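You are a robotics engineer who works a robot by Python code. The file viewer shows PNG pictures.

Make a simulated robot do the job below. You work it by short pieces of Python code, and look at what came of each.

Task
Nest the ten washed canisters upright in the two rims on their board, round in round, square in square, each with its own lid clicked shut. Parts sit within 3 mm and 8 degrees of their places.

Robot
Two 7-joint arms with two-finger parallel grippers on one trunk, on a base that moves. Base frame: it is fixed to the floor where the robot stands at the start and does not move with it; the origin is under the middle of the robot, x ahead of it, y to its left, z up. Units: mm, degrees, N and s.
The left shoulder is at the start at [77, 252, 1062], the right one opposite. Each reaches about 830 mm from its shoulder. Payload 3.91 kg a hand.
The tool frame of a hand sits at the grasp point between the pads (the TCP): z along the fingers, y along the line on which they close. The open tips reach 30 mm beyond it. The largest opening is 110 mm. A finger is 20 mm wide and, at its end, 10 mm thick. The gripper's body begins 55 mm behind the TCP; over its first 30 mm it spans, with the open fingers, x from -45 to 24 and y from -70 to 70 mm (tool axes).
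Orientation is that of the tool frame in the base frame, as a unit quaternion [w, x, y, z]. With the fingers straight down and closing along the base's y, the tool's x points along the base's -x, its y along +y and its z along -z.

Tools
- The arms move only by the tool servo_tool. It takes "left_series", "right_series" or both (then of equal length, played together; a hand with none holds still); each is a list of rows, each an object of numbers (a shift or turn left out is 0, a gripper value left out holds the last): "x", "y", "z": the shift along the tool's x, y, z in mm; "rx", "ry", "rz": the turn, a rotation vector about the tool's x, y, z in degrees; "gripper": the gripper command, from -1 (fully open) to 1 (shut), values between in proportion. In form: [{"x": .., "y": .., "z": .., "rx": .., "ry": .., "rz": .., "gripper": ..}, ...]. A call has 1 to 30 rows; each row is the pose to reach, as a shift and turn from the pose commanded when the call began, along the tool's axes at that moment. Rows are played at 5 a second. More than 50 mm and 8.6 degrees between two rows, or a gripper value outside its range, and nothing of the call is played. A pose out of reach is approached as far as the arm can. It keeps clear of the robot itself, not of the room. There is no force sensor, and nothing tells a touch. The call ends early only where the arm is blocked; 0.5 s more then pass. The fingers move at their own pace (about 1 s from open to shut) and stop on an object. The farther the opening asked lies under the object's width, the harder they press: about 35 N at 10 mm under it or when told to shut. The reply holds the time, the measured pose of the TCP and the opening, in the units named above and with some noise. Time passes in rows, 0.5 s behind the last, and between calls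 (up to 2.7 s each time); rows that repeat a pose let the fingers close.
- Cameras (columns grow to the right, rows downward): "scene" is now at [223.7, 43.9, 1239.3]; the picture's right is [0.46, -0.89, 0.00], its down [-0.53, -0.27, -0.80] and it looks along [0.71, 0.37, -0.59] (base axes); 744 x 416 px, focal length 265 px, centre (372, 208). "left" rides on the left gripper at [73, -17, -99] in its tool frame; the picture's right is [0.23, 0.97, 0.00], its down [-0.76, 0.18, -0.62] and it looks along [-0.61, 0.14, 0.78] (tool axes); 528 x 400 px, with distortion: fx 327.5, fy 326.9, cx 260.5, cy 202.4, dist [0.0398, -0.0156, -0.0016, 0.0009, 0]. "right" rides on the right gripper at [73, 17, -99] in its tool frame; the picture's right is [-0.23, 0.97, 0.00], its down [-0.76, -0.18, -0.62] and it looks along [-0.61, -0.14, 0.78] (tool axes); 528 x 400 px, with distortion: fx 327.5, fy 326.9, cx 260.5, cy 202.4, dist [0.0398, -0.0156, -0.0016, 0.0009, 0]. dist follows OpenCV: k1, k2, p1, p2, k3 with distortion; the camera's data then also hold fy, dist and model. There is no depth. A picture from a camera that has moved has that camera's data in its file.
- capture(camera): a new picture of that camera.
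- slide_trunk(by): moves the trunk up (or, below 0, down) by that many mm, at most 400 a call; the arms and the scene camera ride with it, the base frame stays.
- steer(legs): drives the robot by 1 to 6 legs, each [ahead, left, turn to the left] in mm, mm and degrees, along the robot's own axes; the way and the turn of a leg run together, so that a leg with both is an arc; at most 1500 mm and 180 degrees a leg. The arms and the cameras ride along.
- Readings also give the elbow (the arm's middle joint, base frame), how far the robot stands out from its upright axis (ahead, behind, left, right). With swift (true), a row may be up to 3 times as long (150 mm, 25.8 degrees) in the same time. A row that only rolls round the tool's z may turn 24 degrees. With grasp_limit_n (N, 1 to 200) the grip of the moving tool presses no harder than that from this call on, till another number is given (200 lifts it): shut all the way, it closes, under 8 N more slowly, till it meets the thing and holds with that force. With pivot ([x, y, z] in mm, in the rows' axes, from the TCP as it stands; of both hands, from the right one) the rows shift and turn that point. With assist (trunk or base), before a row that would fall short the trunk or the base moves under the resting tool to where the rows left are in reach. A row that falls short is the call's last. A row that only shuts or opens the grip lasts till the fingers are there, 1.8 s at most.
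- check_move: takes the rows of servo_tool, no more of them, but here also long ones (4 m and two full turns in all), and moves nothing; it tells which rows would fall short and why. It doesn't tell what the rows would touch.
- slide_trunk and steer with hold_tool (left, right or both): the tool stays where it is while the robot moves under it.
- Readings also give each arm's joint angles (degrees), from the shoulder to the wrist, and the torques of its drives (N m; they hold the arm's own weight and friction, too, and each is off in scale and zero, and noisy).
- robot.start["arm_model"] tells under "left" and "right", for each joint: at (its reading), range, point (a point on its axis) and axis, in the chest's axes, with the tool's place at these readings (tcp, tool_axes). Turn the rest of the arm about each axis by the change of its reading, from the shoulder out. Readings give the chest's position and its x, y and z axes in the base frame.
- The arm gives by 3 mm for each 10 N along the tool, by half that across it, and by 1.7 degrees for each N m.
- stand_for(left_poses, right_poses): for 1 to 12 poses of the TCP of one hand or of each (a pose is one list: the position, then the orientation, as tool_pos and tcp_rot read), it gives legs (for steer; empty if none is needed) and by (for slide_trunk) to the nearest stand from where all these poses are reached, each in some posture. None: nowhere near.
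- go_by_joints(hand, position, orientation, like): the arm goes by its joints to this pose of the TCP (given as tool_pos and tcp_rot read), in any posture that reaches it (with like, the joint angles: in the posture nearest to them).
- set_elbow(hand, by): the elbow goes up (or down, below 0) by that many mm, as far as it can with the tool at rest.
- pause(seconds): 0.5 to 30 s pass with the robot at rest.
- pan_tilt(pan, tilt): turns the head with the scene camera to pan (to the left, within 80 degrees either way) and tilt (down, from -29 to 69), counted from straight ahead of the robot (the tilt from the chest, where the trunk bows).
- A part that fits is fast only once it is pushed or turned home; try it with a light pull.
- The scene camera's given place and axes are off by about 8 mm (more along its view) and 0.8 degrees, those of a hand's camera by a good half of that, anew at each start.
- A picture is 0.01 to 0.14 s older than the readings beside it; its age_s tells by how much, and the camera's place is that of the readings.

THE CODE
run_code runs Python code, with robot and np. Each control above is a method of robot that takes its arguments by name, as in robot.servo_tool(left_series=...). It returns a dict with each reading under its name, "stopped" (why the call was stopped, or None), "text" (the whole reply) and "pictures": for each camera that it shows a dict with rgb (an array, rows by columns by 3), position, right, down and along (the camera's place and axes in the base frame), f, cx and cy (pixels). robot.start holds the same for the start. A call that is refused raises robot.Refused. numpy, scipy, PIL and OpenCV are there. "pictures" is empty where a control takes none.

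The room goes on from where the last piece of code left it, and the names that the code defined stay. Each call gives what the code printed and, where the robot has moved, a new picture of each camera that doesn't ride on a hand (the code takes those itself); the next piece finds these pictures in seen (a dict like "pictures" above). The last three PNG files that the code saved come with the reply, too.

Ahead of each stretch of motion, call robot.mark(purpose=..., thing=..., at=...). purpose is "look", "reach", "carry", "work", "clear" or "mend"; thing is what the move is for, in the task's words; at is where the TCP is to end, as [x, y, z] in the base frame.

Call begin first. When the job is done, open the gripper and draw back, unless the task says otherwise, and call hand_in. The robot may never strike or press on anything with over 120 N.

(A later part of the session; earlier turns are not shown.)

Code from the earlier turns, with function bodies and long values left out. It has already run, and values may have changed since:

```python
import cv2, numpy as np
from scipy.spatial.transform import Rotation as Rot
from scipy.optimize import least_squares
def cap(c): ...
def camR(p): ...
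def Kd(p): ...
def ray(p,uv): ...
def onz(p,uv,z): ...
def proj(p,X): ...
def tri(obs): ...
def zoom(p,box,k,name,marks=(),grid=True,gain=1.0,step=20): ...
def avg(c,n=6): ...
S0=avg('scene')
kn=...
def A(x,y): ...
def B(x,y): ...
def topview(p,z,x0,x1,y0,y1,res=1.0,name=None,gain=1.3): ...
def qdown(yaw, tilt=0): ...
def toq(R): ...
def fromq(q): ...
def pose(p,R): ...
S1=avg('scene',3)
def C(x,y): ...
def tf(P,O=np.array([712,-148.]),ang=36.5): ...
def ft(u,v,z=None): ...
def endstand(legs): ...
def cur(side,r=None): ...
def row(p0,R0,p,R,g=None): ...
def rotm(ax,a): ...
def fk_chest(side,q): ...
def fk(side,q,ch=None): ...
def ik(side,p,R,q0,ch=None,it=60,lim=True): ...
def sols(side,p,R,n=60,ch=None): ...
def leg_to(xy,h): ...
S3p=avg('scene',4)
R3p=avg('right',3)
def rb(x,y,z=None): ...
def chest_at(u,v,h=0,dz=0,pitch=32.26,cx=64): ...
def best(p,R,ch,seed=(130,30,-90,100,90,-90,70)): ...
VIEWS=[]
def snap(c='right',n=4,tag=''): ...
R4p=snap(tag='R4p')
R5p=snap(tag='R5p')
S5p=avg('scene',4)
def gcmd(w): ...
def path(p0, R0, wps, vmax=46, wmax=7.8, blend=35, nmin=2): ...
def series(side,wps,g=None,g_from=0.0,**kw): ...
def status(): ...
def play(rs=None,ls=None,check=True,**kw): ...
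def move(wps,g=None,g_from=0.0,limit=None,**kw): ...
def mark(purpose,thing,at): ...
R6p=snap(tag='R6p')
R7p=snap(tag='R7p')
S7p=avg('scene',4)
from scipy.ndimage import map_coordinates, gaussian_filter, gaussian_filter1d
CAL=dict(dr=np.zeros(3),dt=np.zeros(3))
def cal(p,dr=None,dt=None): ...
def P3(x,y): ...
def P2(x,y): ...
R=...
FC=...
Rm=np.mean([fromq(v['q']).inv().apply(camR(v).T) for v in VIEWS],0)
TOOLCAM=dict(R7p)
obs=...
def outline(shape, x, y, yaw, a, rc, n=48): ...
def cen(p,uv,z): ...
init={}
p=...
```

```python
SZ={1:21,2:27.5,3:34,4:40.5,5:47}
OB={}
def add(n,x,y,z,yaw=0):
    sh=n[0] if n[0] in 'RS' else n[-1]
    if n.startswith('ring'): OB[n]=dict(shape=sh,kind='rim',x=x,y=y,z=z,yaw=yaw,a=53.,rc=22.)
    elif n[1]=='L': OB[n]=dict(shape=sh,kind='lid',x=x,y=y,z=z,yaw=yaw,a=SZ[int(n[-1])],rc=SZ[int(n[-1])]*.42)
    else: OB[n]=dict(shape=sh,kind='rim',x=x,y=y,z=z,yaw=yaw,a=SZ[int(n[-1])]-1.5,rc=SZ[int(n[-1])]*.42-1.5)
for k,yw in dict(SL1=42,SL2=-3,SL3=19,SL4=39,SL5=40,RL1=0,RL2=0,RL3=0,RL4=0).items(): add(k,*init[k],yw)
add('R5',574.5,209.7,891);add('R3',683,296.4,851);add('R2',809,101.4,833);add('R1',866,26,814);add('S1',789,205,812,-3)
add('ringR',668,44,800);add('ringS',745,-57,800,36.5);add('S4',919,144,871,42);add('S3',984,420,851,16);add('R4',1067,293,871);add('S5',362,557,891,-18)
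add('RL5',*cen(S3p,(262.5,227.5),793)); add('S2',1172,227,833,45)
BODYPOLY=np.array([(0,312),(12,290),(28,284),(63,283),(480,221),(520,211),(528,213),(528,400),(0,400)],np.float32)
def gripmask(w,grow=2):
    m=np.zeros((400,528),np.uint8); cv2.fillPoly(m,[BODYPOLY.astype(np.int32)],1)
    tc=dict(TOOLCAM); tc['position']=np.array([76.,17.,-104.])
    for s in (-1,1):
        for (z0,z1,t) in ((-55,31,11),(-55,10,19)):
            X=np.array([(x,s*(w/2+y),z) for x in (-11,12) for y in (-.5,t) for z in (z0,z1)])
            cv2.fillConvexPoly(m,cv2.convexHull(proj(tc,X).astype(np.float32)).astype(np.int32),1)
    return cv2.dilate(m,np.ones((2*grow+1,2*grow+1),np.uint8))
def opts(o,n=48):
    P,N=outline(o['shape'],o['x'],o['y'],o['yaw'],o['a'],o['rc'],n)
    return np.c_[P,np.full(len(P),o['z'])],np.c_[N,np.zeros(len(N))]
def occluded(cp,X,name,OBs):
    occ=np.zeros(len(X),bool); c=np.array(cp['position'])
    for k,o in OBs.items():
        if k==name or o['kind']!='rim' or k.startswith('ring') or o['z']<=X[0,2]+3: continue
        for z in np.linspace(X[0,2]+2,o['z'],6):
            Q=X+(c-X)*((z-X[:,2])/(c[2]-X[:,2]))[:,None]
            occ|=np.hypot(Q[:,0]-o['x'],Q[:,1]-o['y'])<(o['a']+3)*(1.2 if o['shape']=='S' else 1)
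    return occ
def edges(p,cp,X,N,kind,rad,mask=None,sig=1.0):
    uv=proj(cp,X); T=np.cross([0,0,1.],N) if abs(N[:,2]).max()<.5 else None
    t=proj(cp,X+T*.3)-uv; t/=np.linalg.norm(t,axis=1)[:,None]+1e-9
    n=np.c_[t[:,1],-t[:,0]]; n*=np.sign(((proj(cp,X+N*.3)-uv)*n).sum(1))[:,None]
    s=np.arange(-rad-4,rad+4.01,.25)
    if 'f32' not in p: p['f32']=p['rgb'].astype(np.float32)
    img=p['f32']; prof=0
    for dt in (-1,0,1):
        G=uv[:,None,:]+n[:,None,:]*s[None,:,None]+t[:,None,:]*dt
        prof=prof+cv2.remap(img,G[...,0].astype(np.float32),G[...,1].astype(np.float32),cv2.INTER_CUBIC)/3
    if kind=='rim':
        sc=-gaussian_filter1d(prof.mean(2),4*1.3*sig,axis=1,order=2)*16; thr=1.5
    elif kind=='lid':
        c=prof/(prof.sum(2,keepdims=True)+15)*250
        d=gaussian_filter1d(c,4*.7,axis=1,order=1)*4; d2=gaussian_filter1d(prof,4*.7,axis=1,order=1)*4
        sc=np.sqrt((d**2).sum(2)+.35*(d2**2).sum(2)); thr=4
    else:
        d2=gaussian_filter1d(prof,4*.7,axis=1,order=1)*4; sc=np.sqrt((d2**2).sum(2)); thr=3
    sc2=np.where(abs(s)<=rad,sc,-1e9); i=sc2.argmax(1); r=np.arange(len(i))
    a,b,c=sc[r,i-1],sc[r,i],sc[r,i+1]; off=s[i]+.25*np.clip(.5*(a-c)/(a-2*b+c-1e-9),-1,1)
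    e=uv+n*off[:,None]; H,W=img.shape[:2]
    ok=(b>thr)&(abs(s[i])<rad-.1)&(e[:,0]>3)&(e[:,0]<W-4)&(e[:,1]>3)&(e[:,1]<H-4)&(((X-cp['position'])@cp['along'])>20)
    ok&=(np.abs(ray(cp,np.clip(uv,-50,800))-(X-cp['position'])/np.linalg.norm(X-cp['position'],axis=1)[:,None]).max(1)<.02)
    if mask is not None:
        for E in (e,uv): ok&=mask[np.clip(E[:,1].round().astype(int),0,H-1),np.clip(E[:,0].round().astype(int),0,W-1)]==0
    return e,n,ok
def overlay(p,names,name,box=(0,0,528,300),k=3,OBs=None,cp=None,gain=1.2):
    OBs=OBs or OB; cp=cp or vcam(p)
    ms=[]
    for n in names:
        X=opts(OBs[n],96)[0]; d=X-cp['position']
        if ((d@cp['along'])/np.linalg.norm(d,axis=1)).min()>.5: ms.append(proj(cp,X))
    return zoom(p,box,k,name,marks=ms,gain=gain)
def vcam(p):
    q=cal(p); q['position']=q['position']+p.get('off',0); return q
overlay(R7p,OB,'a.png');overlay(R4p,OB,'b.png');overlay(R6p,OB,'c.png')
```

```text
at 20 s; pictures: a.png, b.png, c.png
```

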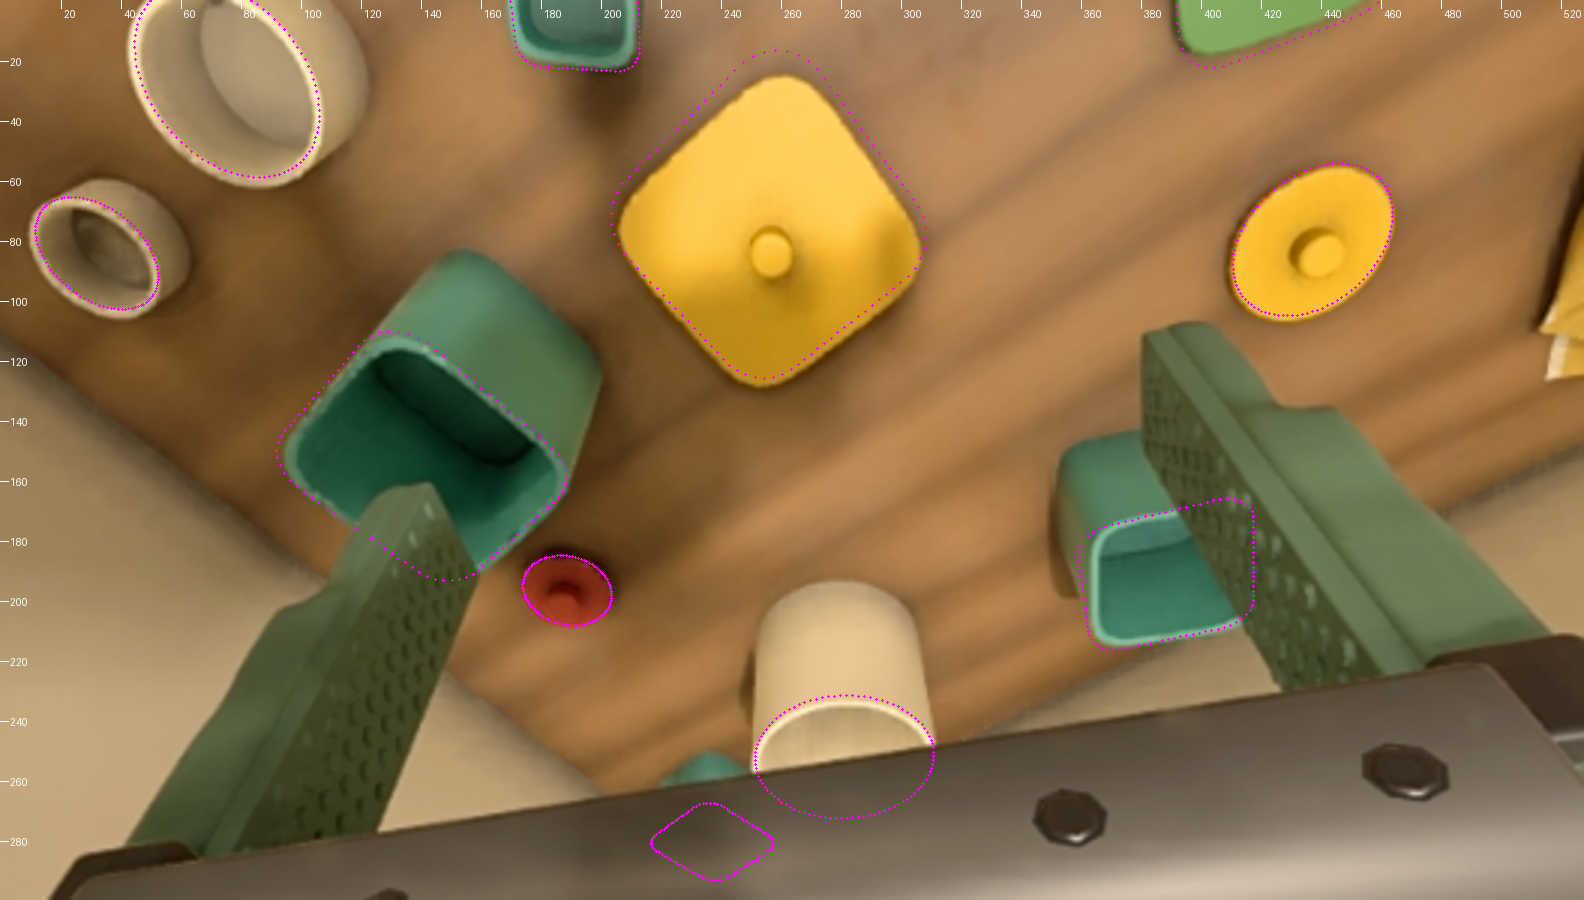

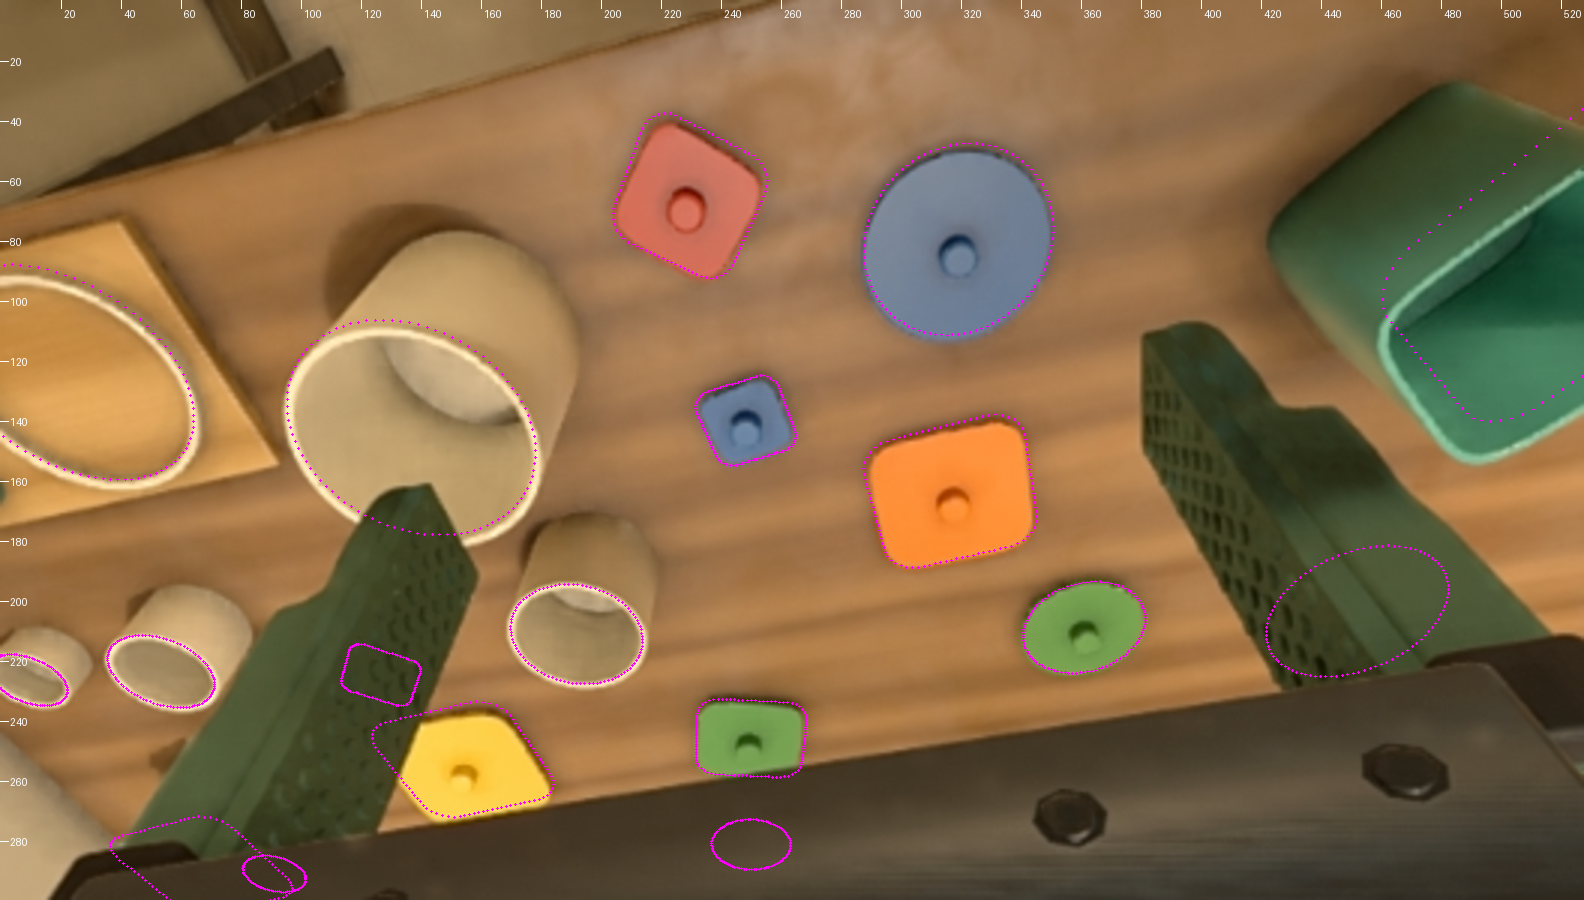

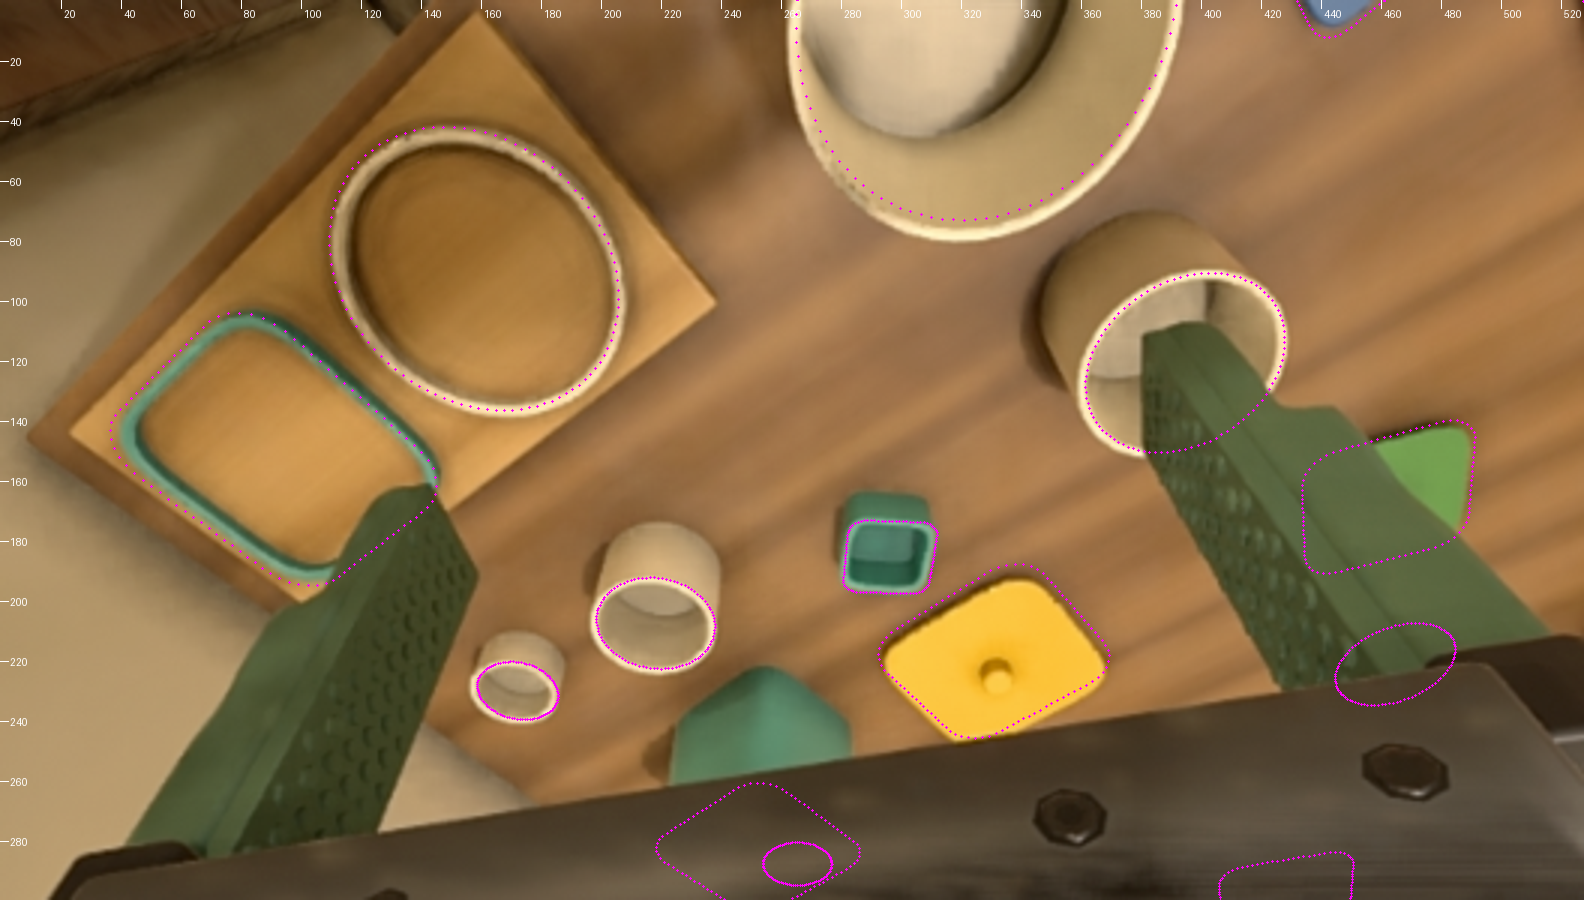

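```python
_oc={}
def outline(shape,x,y,yaw,a,rc,n=48):
    if (shape,n) not in _oc:
        if shape=='R':
            t=np.arange(n)*2*np.pi/n; N=np.c_[np.cos(t),np.sin(t)]; Q=np.zeros((n,2))
        else:
            m=n//4; ms=m*2//3; mc=m-ms; Q=[];N=[]
            for k in range(4):
                Rk=rotm(np.array([0,0,1.]),k*np.pi/2)[:2,:2]
                for s in (np.arange(ms)+.5)/ms*2-1: Q.append(Rk@[1,s]);N.append(Rk@[1,0])
                for t in (np.arange(mc)+.5)/mc*np.pi/2: Q.append(Rk@[1,1]);N.append(Rk@[np.cos(t),np.sin(t)])
        _oc[shape,n]=np.array(Q,float),np.array(N,float)
    Q,N=_oc[shape,n]
    P=a*N if shape=='R' else Q*(a-rc)+rc*N
    c,s=np.cos(np.radians(yaw)),np.sin(np.radians(yaw));M=np.array([[c,-s],[s,c]])
    return P@M.T+[x,y],N@M.T
def fproj(p,Rc,c,X):
    d=p['dist'] if 'dist' in p else np.zeros(5)
    c=(X-c)@Rc; x=c[:,0]/c[:,2]; y=c[:,1]/c[:,2]; r2=x*x+y*y; k=1+d[0]*r2+d[1]*r2*r2
    return np.c_[p['f']*(x*k+2*d[2]*x*y+d[3]*(r2+2*x*x))+p['cx'],p.get('fy',p['f'])*(y*k+d[2]*(r2+2*y*y)+2*d[3]*x*y)+p['cy']]
def rv(v):
    n=np.linalg.norm(v)
    return np.eye(3) if n<1e-12 else rotm(v/n,np.radians(n))
def vpose(p,c6,v6):
    if 'Rc' not in p: p['Rc']=camR(p)
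    return rv(v6[3:])@p['Rc']@rv(c6[:3]), p['position']+p['Rc']@c6[3:]+v6[:3]
def vcam(p):
    R,c=vpose(p,np.r_[CAL['dr'],CAL['dt']],p.get('v6',np.zeros(6)))
    q={k:p[k] for k in ('f','fy','cx','cy','dist','rgb')}; q['position']=c; q['right'],q['down'],q['along']=R.T; return q
KEYS=['x','y','z','yaw','a','rc']
def collect(views,rad,names=None):
    D=[]
    for p in views:
        cp=vcam(p)
        if 'mask' not in p: p['mask']=gripmask(p['width'])
        objs={k:OB[k] for k in p['objs']}
        for k,o in objs.items():
            if names is not None and k not in names: continue
            X,N=opts(o); d=X-cp['position']
            if ((d@cp['along'])/np.linalg.norm(d,axis=1)).min()<.5: continue
            px=327/np.linalg.norm(d,axis=1).mean()
            e,n,ok=edges(p,cp,X,N,o['kind'],rad,p['mask'],sig=max(.8,px*(1.1 if k.startswith('ring') else .75)))
            ok&=~occluded(cp,X,k,objs)
            if ok.sum()>=12: D.append((p,k,np.where(ok)[0],e[ok],n[ok]))
    return D
def ba(D,views,freecal=True,sv=.7,sr=.04,extra=None,its=3,sig=.6,verbose=True,prior=None):
    names=sorted({d[1] for d in D}); vi={id(p):6+6*i for i,p in enumerate(views)}; oi={k:6+6*len(views)+6*i for i,k in enumerate(names)}
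    n=6+6*len(views)+6*len(names); x=np.zeros(n); x[:6]=np.r_[CAL['dr'],CAL['dt']]
    for p in views: x[vi[id(p)]:][:6]=p.get('v6',np.zeros(6))
    for k in names: x[oi[k]:][:6]=[OB[k][q] for q in KEYS]
    x0=x.copy()
    def res(d,z):
        p,k,idx,e,nn=d; R,c=vpose(p,z[:6],z[6:12]); P,_=outline(OB[k]['shape'],z[12],z[13],z[15],z[16],z[17])
        return ((fproj(p,R,c,np.c_[P[idx],np.full(len(idx),z[14])])-e)*nn).sum(1)
    for it in range(its):
        H=np.zeros((n,n));g=np.zeros(n);rs=[]
        def lin(ids,co,t,s):
            ids=np.array(ids);co=np.array(co,float)/s; H[np.ix_(ids,ids)]+=np.outer(co,co); g[ids]+=co*(co@x[ids]-t/s)
        for d in D:
            ids=np.r_[0:6,vi[id(d[0])]+np.arange(6),oi[d[1]]+np.arange(6)]; z=x[ids]; r=res(d,z)
            J=np.array([(res(d,z+1e-3*np.eye(18)[j])-r)/1e-3 for j in range(18)]).T
            w=1/(1+(r/sig)**2)/.8**2
            H[np.ix_(ids,ids)]+=J.T@(J*w[:,None]); g[ids]+=J.T@(w*r); rs.append(r)
        for j in range(6): lin([j],[1],0 if freecal else x0[j],([.4]*3+[3,3,4])[j] if freecal else 1e-4)
        for p in views:
            for j in range(6): lin([vi[id(p)]+j],[1],0,sv if j<3 else sr)
        for k in names:
            for j in range(6):
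                if prior and (k,KEYS[j]) in prior: lin([oi[k]+j],[1],*prior[k,KEYS[j]])
                else: lin([oi[k]+j],[1],x0[oi[k]+j],[20,20,8,15,3,3][j])
        if extra: extra(lin,oi,H,g,x)
        x=x-np.linalg.solve(H,g)
    if freecal: CAL['dr'],CAL['dt']=x[:3].copy(),x[3:6].copy()
    for p in views: p['v6']=x[vi[id(p)]:][:6].copy()
    for k in names: OB[k].update(zip(KEYS,x[oi[k]:][:6].tolist()))
    sd=np.sqrt(np.diag(np.linalg.inv(H)))
    for k in names: OB[k]['sd']=sd[oi[k]:][:6]
    if verbose: print('mad px %.2f'%np.median(abs(np.concatenate(rs))),'cal',x[:6],'sd',sd[:6])
    return rs
def ties(lin,oi,H,g,x):
    L=[k for k in oi if OB[k]['kind']=='lid' and '@' not in k]
    for a,b in zip(L,L[1:]): lin([oi[a]+2,oi[b]+2],[1,-1],0,.2)
    for i in '12345':
        if 'R'+i in oi and 'S'+i in oi: lin([oi['R'+i]+2,oi['S'+i]+2],[1,-1],0,2)
    if 'ringR' in oi and 'ringS' in oi: lin([oi['ringR']+2,oi['ringS']+2],[1,-1],0,.3)
OB['S5'].update(x=374,y=563,yaw=-18); OB['SL5']['x']=870; OB['R5']['x']=578
for p in VIEWS: p['objs']=[k for k in OB if k not in('S2','RL5')]
for rad in (7,5,3,2,2):
    D=collect(VIEWS,rad); rs=ba(D,VIEWS,extra=ties,sig=max(.5,rad/3))
def show(names=None):
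    for k in names or OB:
        o=OB[k]; print(k.ljust(6),np.array([o[q] for q in KEYS]),'uv',tf(np.array([o['x'],o['y']])).round(),o.get('sd',''))
show()
for p in VIEWS: print(p['tag'],p['v6'],'tcp-based minus given',p['tcp']+fromq(p['q']).apply([73.2,16.7,-97.5])-p['position'])
overlay(R7p,OB,'a.png');overlay(R4p,OB,'b.png');overlay(R5p,OB,'c.png')
```

```text
mad px 0.15 cal [-0.2  -0.04  0.01  1.92 -3.48  0.31] sd [0.1  0.13 0.14 1.93 1.98 1.92]
mad px 0.12 cal [-0.18 -0.01  0.01  1.89 -3.24 -0.59] sd [0.1  0.13 0.14 1.93 1.98 1.92]
mad px 0.11 cal [-0.17 -0.01  0.01  1.78 -3.06 -1.14] sd [0.1  0.13 0.14 1.93 1.98 1.92]
mad px 0.11 cal [-0.16 -0.01  0.01  1.68 -2.82 -1.53] sd [0.1  0.13 0.14 1.93 1.98 1.92]
mad px 0.11 cal [-0.16 -0.01  0.    1.62 -2.66 -1.85] sd [0.1  0.13 0.14 1.93 1.98 1.92]
SL1    [565.79 340.52 796.8   44.57  19.46   9.45] uv [173. 480.] [2.19 2.14 1.76 0.92 0.12 0.67]
SL2    [481.23 280.67 796.85  -7.92  25.4   11.87] uv [ 69. 482.] [2.05 2.01 1.76 0.8  0.15 0.79]
SL3    [771.49 423.31 796.88  17.31  32.36  15.42] uv [388. 424.] [2.49 2.46 1.76 0.85 0.2  1.03]
SL4    [565.08 453.71 796.89  36.32  38.93  18.17] uv [240. 571.] [2.42 2.39 1.76 0.54 0.18 0.76]
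SL5    [867.57 265.37 796.9   38.23  45.52  21.38] uv [371. 240.] [2.31 2.27 1.76 0.44 0.18 0.73]
RL1    [1028.79  164.45  796.73   -0.34   21.17    8.82] uv [441.  63.] [ 2.52  2.44  1.79 15.    0.21  3.  ]
RL2    [871.45 463.76 796.73   0.41  27.54  11.55] uv [492. 397.] [ 2.69  2.67  1.78 15.    0.19  3.  ]
RL3    [614.14 564.78 796.74   0.38  33.91  14.28] uv [345. 631.] [ 2.71  2.71  1.77 15.    0.24  3.  ]
RL4    [454.56 394.3  796.76  -5.46  40.28  17.01] uv [116. 589.] [ 2.27  2.24  1.76 15.    0.15  3.  ]
R5     [575.61 211.4  892.82   1.71  45.84  18.24] uv [104. 370.] [ 1.98  1.89  1.75 15.    0.15  3.  ]
R3     [680.57 296.93 852.86  -1.08  32.64  12.78] uv [239. 376.] [ 2.21  2.12  1.78 15.    0.14  3.  ]
R2     [808.56 102.   832.99   1.59  26.2   10.05] uv [226. 144.] [ 2.    1.98  1.78 15.    0.12  3.  ]
R1     [866.01  25.26 813.22   0.08  19.6    7.32] uv [227.  48.] [ 2.02  2.02  1.83 15.    0.11  3.  ]
S1     [786.13 206.02 812.17  -6.55  18.09   9.12] uv [270. 240.] [2.12 2.08 1.79 1.13 0.14 0.76]
ringR  [664.28  50.03 808.57  14.05  50.88  22.  ] uv [ 79. 188.] [ 1.84  1.79  1.86 15.    0.19  3.  ]
ringS  [736.83 -47.91 808.58  36.39  49.06  23.88] uv [79. 66.] [1.88 1.87 1.88 0.63 0.26 1.3 ]
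S4     [918.48 146.45 871.46  41.93  37.92  18.82] uv [341. 114.] [3.69 3.15 5.17 0.87 0.71 1.16]
S3     [980.45 424.07 852.83  10.97  30.94  14.56] uv [556. 300.] [3.15 2.9  2.55 1.34 0.44 1.43]
R4     [1069.65  294.84  871.46   -0.05   39.15   15.51] uv [551. 143.] [ 6.27  2.69  5.16 15.    1.26  3.  ]
S5     [374.   563.   891.   -18.    45.5   18.24] uv [151. 773.] 
RL5    [549.9  699.93 793.     0.    47.    19.74] uv [374. 778.] 
S2     [1172.    227.    833.     45.     26.     10.05] uv [593.  28.] 
R3p [ 0.18  0.33 -0.22  0.02 -0.   -0.02] tcp-based minus given [ 0.09  0.98 -0.25]
R4p [ 0.09 -0.46  0.17 -0.02 -0.    0.01] tcp-based minus given [ 0.49 -1.02  0.75]
R5p [-0.57 -0.33 -0.03  0.    0.02  0.02] tcp-based minus given [-1.45 -0.9  -0.01]
R6p [ 0.03  0.53 -0.1  -0.01 -0.01 -0.01] tcp-based minus given [0.89 0.27 0.08]
R7p [ 0.27 -0.07  0.13  0.   -0.01  0.  ] tcp-based minus given [0.47 0.47 0.56]
at 20 s; pictures: a.png, b.png, c.png
```

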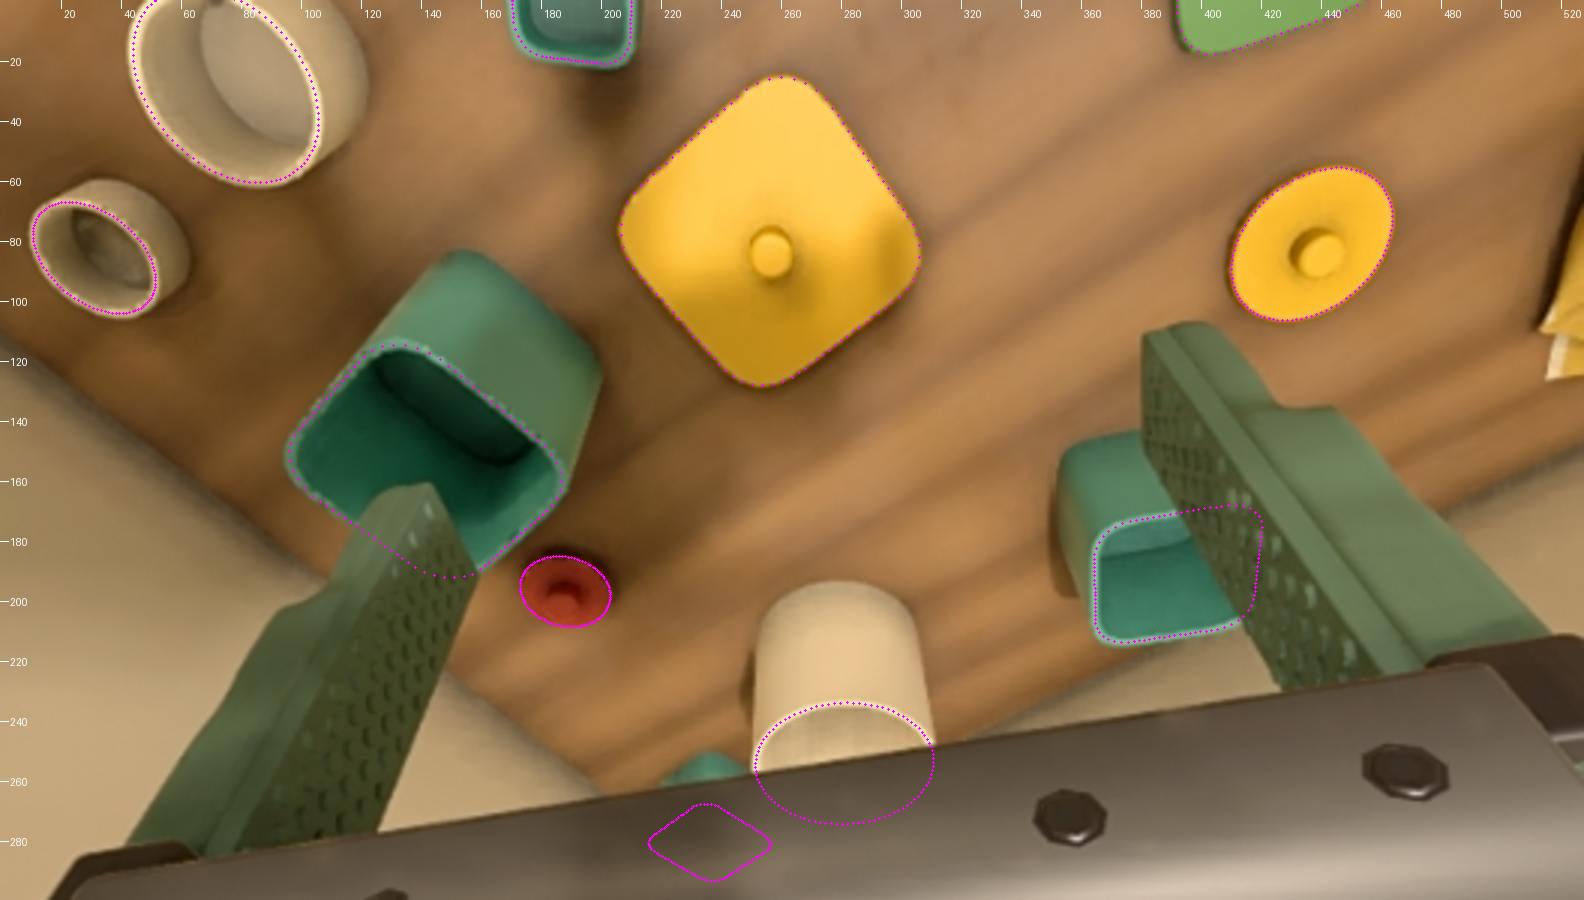

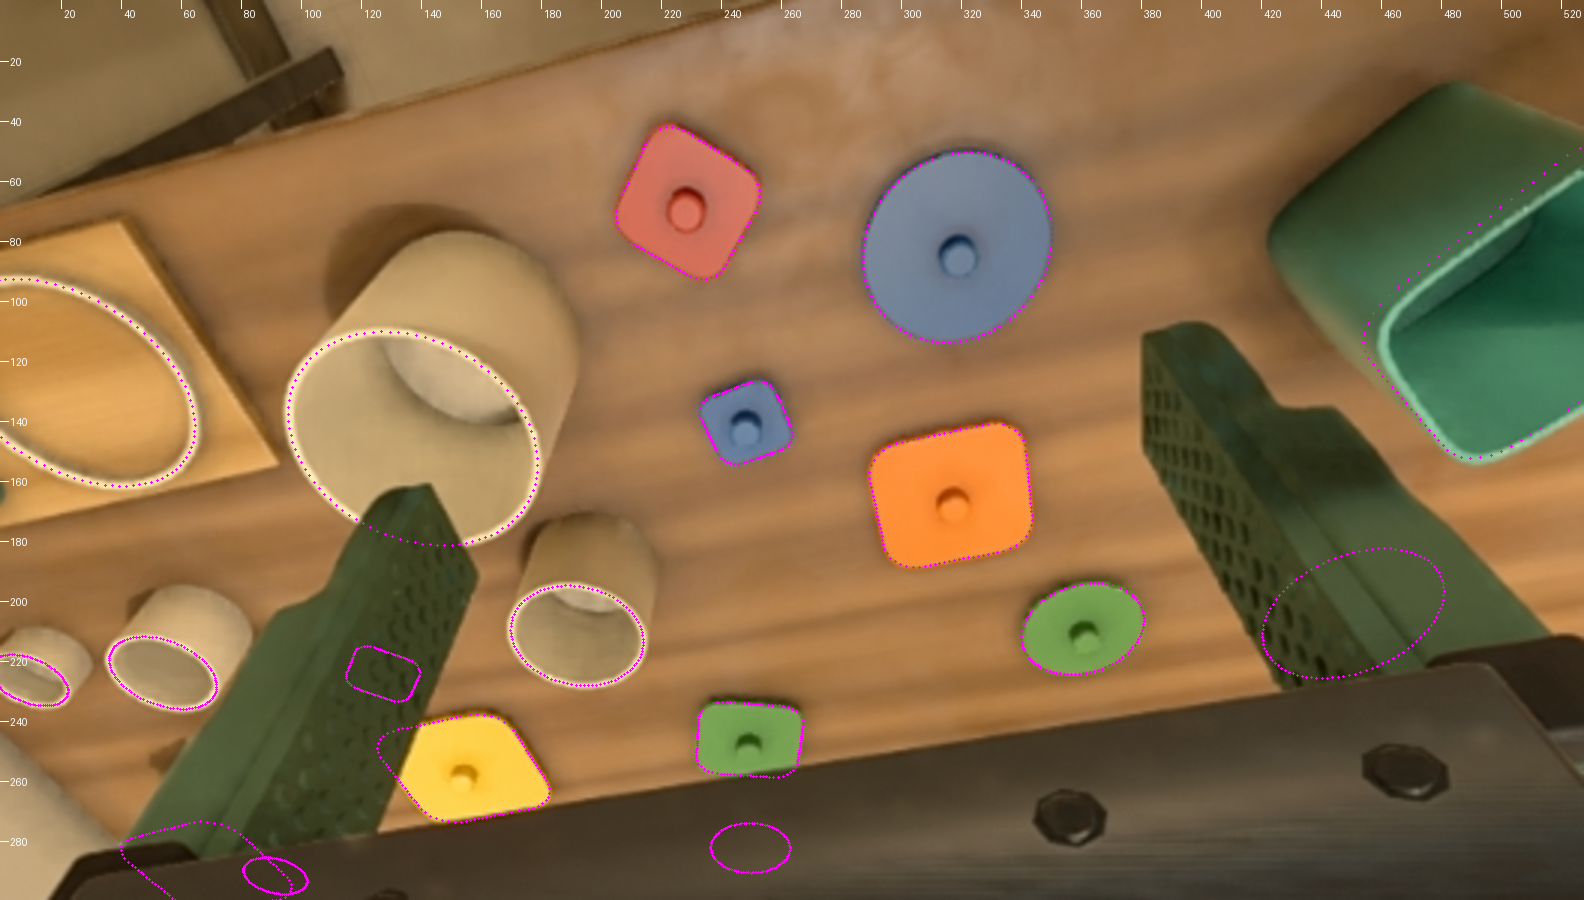

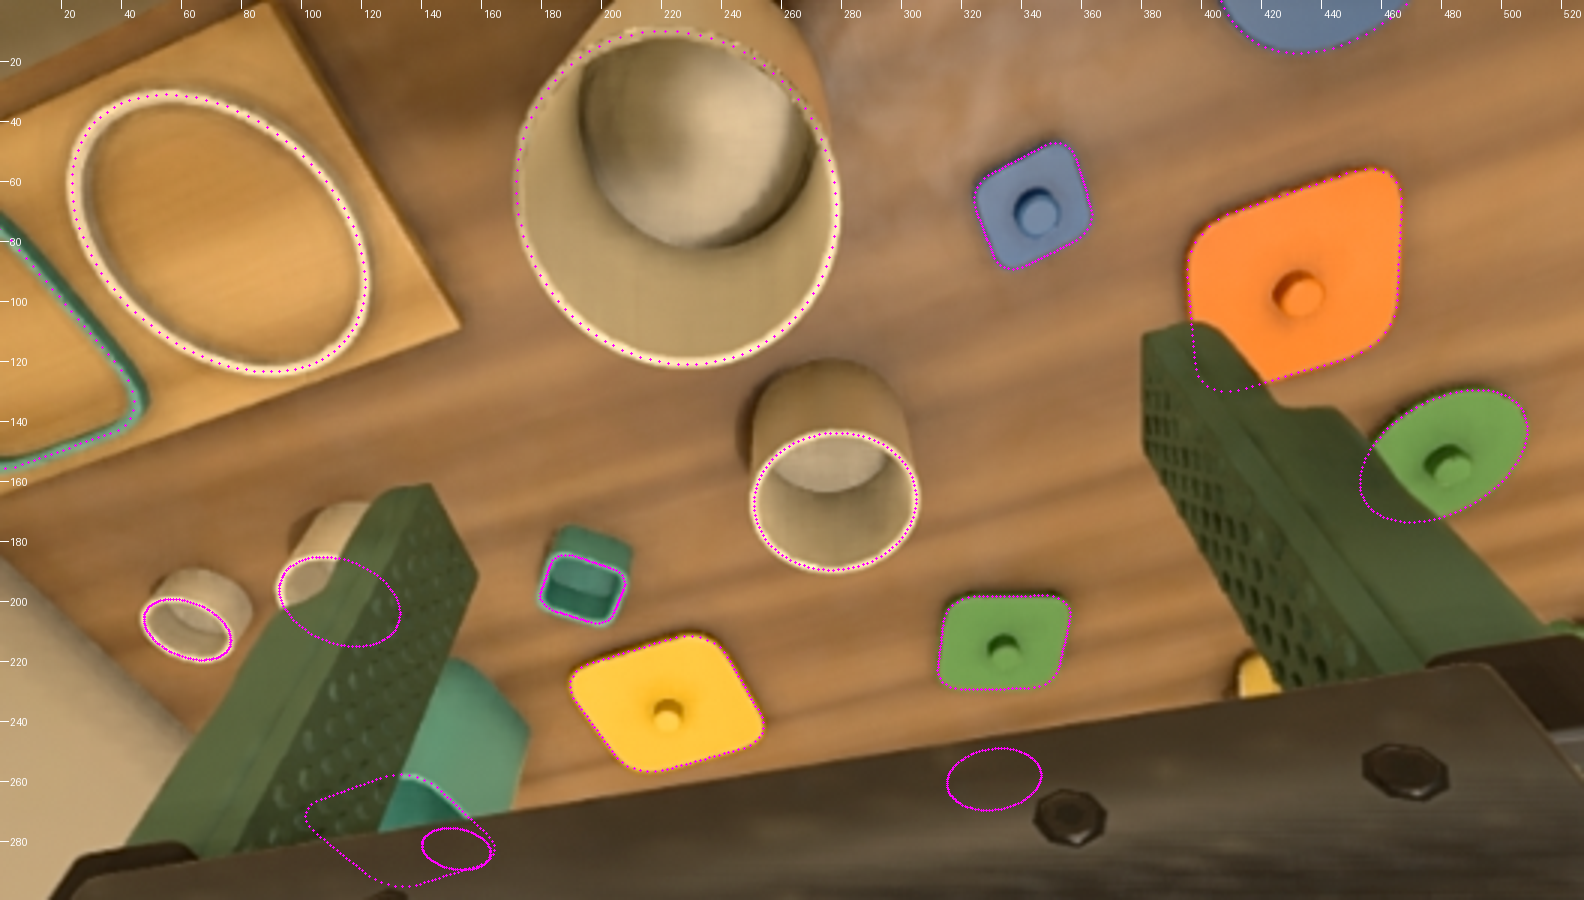

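```python
C0=np.array([73.2,16.7,-97.5])
for p in VIEWS:
    p['given']=p.get('given',p['position'].copy()); 
    Rt=camR(p)@np.linalg.inv(camR(TOOLCAM)); p['Rt']=Rt
    p['position']=p['tcp']+Rt@C0; p['v6']=np.zeros(6)
for rad in (3,2,2):
    D=collect(VIEWS,rad); rs=ba(D,VIEWS,extra=ties,sig=max(.5,rad/3))
for p in VIEWS: print(p['tag'],p['v6'])
TOOLCAM['position']=C0; TOOLCAM.pop('Rc',None); TOOLCAM.pop('v6',None)
def fres(z,hw=55):
    R,c=vpose(TOOLCAM,np.r_[CAL['dr'],z[:3]],np.zeros(6))
    return np.concatenate([fproj(TOOLCAM,R,c,np.array([[np.sign(X[0])*z[3],np.sign(X[1])*hw,30.]]))[0]-uv for uv,X in FC.values()])
for hw in (55,54,53):
    s=least_squares(fres,[0,0,0,10],args=(hw,)); print(hw,s.x,s.fun,'cam in tool',C0+camR(TOOLCAM)@s.x[:3])
print('BA cam in tool',C0+camR(TOOLCAM)@CAL['dt'])
```

```text
mad px 0.12 cal [-0.24  0.02  0.    0.04 -2.33 -1.37] sd [0.1  0.13 0.14 1.93 1.98 1.92]
mad px 0.11 cal [-0.23  0.01  0.03 -0.23 -1.97 -1.4 ] sd [0.1  0.13 0.14 1.93 1.98 1.92]
mad px 0.11 cal [-0.23  0.01  0.03 -0.31 -1.85 -1.5 ] sd [0.1  0.13 0.14 1.93 1.98 1.92]
R3p [ 0.1  -0.63  0.19  0.   -0.01 -0.03]
R4p [-0.49  0.22 -0.27 -0.01  0.01  0.02]
R5p [0.66 0.19 0.16 0.01 0.   0.03]
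R6p [-0.5   0.45 -0.1  -0.   -0.   -0.01]
R7p [ 0.23 -0.23 -0.    0.   -0.01 -0.  ]
55 [ 0.64  0.94 -8.37  9.52] [ 0.16  0.51  0.23  1.53 -0.13 -0.48 -0.24 -1.35] cam in tool [  77.42   18.34 -104.63]
54 [ 0.63  0.55 -5.55  9.35] [ 0.16  0.51  0.23  1.53 -0.13 -0.48 -0.24 -1.35] cam in tool [  76.01   18.   -102.18]
53 [ 0.63  0.15 -2.74  9.17] [ 0.16  0.51  0.23  1.53 -0.13 -0.48 -0.24 -1.35] cam in tool [ 74.61  17.67 -99.73]
BA cam in tool [ 75.59  16.94 -97.52]
at 20 s; pictures: none, as the robot has not moved
```

```python
def prep(p):
    p['given']=p.get('given',p['position'].copy())
    Rt=camR(p)@np.linalg.inv(camR(TOOLCAM)); p['Rt']=Rt
    p['position']=.45*(p['tcp']+Rt@C0)+.55*p['given']; p['v6']=np.zeros(6)
for p in VIEWS: prep(p)
OB['S5'].update(x=374,y=557,yaw=-16)
for rad in (5,3,2,2):
    D=collect(VIEWS,rad); rs=ba(D,VIEWS,extra=ties,sig=max(.5,rad/3),sv=.45)
for p in VIEWS: print(p['tag'],p['v6'])
K3=lambda k:np.array([OB[k]['x'],OB[k]['y'],OB[k]['z']+9.5])
SC=[(S0,K3(n),kn[m][0]) for n,m in dict(SL2='redsq',RL4='bluer',SL1='bluesq',SL4='orsq',RL3='grr',SL3='grsq',SL5='ysq',RL2='yr').items()]
SC+=[(S1,K3(n),c) for n,c in [('SL2',C(369,279)),('RL4',C(221,315)),('SL1',C(319,206)),('SL4',C(186,212)),('RL3',C(74,177)),('SL3',C(275,52))]]
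def Z3(x,y): return (100+x/3-1/3,60+y/3-1/3)
SC+=[(S3p,K3(n),c) for n,c in [('SL2',Z3(1012,692)),('RL4',Z3(811,680)),('SL1',Z3(938,564)),('SL4',Z3(780,525)),('RL3',Z3(668,454))]]
s=least_squares(lambda z:np.concatenate([fproj(p,*vpose(p,z,np.zeros(6)),X[None])[0]-uv for p,X,uv in SC]+[z[3:]/15]),np.zeros(6)); print(s.x,np.abs(s.fun).max())
SCAL=s.x
def scam(p):
    R,c=vpose(p,SCAL,np.zeros(6)); q={k:p[k] for k in ('f','cx','cy','rgb')}; q['position']=c; q['right'],q['down'],q['along']=R.T; return q
overlay(S7p,OB,'a.png',box=(380,0,744,416),k=3,cp=scam(S7p),gain=1.5);overlay(S0,OB,'b.png',box=(330,0,600,300),k=4,cp=scam(S0),gain=1.5);overlay(S5p,OB,'c.png',box=(380,0,744,330),k=4,cp=scam(S5p),gain=1.5)
```

```text
mad px 0.12 cal [-0.18  0.01 -0.03  0.88 -2.44 -2.44] sd [0.09 0.11 0.12 1.66 1.81 1.75]
mad px 0.12 cal [-0.19  0.03 -0.04  0.92 -2.58 -2.76] sd [0.09 0.11 0.12 1.66 1.81 1.75]
mad px 0.12 cal [-0.18  0.03 -0.03  0.91 -2.47 -2.87] sd [0.09 0.11 0.12 1.66 1.82 1.75]
mad px 0.12 cal [-0.18  0.03 -0.04  0.9  -2.43 -2.95] sd [0.09 0.11 0.12 1.66 1.82 1.75]
R3p [ 0.12 -0.06 -0.02  0.01 -0.01 -0.03]
R4p [-0.12 -0.1  -0.01 -0.02  0.01  0.01]
R5p [-0.02 -0.01  0.06  0.01  0.01  0.02]
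R6p [-0.1   0.27 -0.08 -0.   -0.   -0.01]
R7p [ 0.13 -0.1   0.04 -0.   -0.01  0.  ]
[-0.1   0.39 -0.04  2.22 15.69  7.64] 1.4521836280753746
at 20 s; pictures: a.png, b.png, c.png
```

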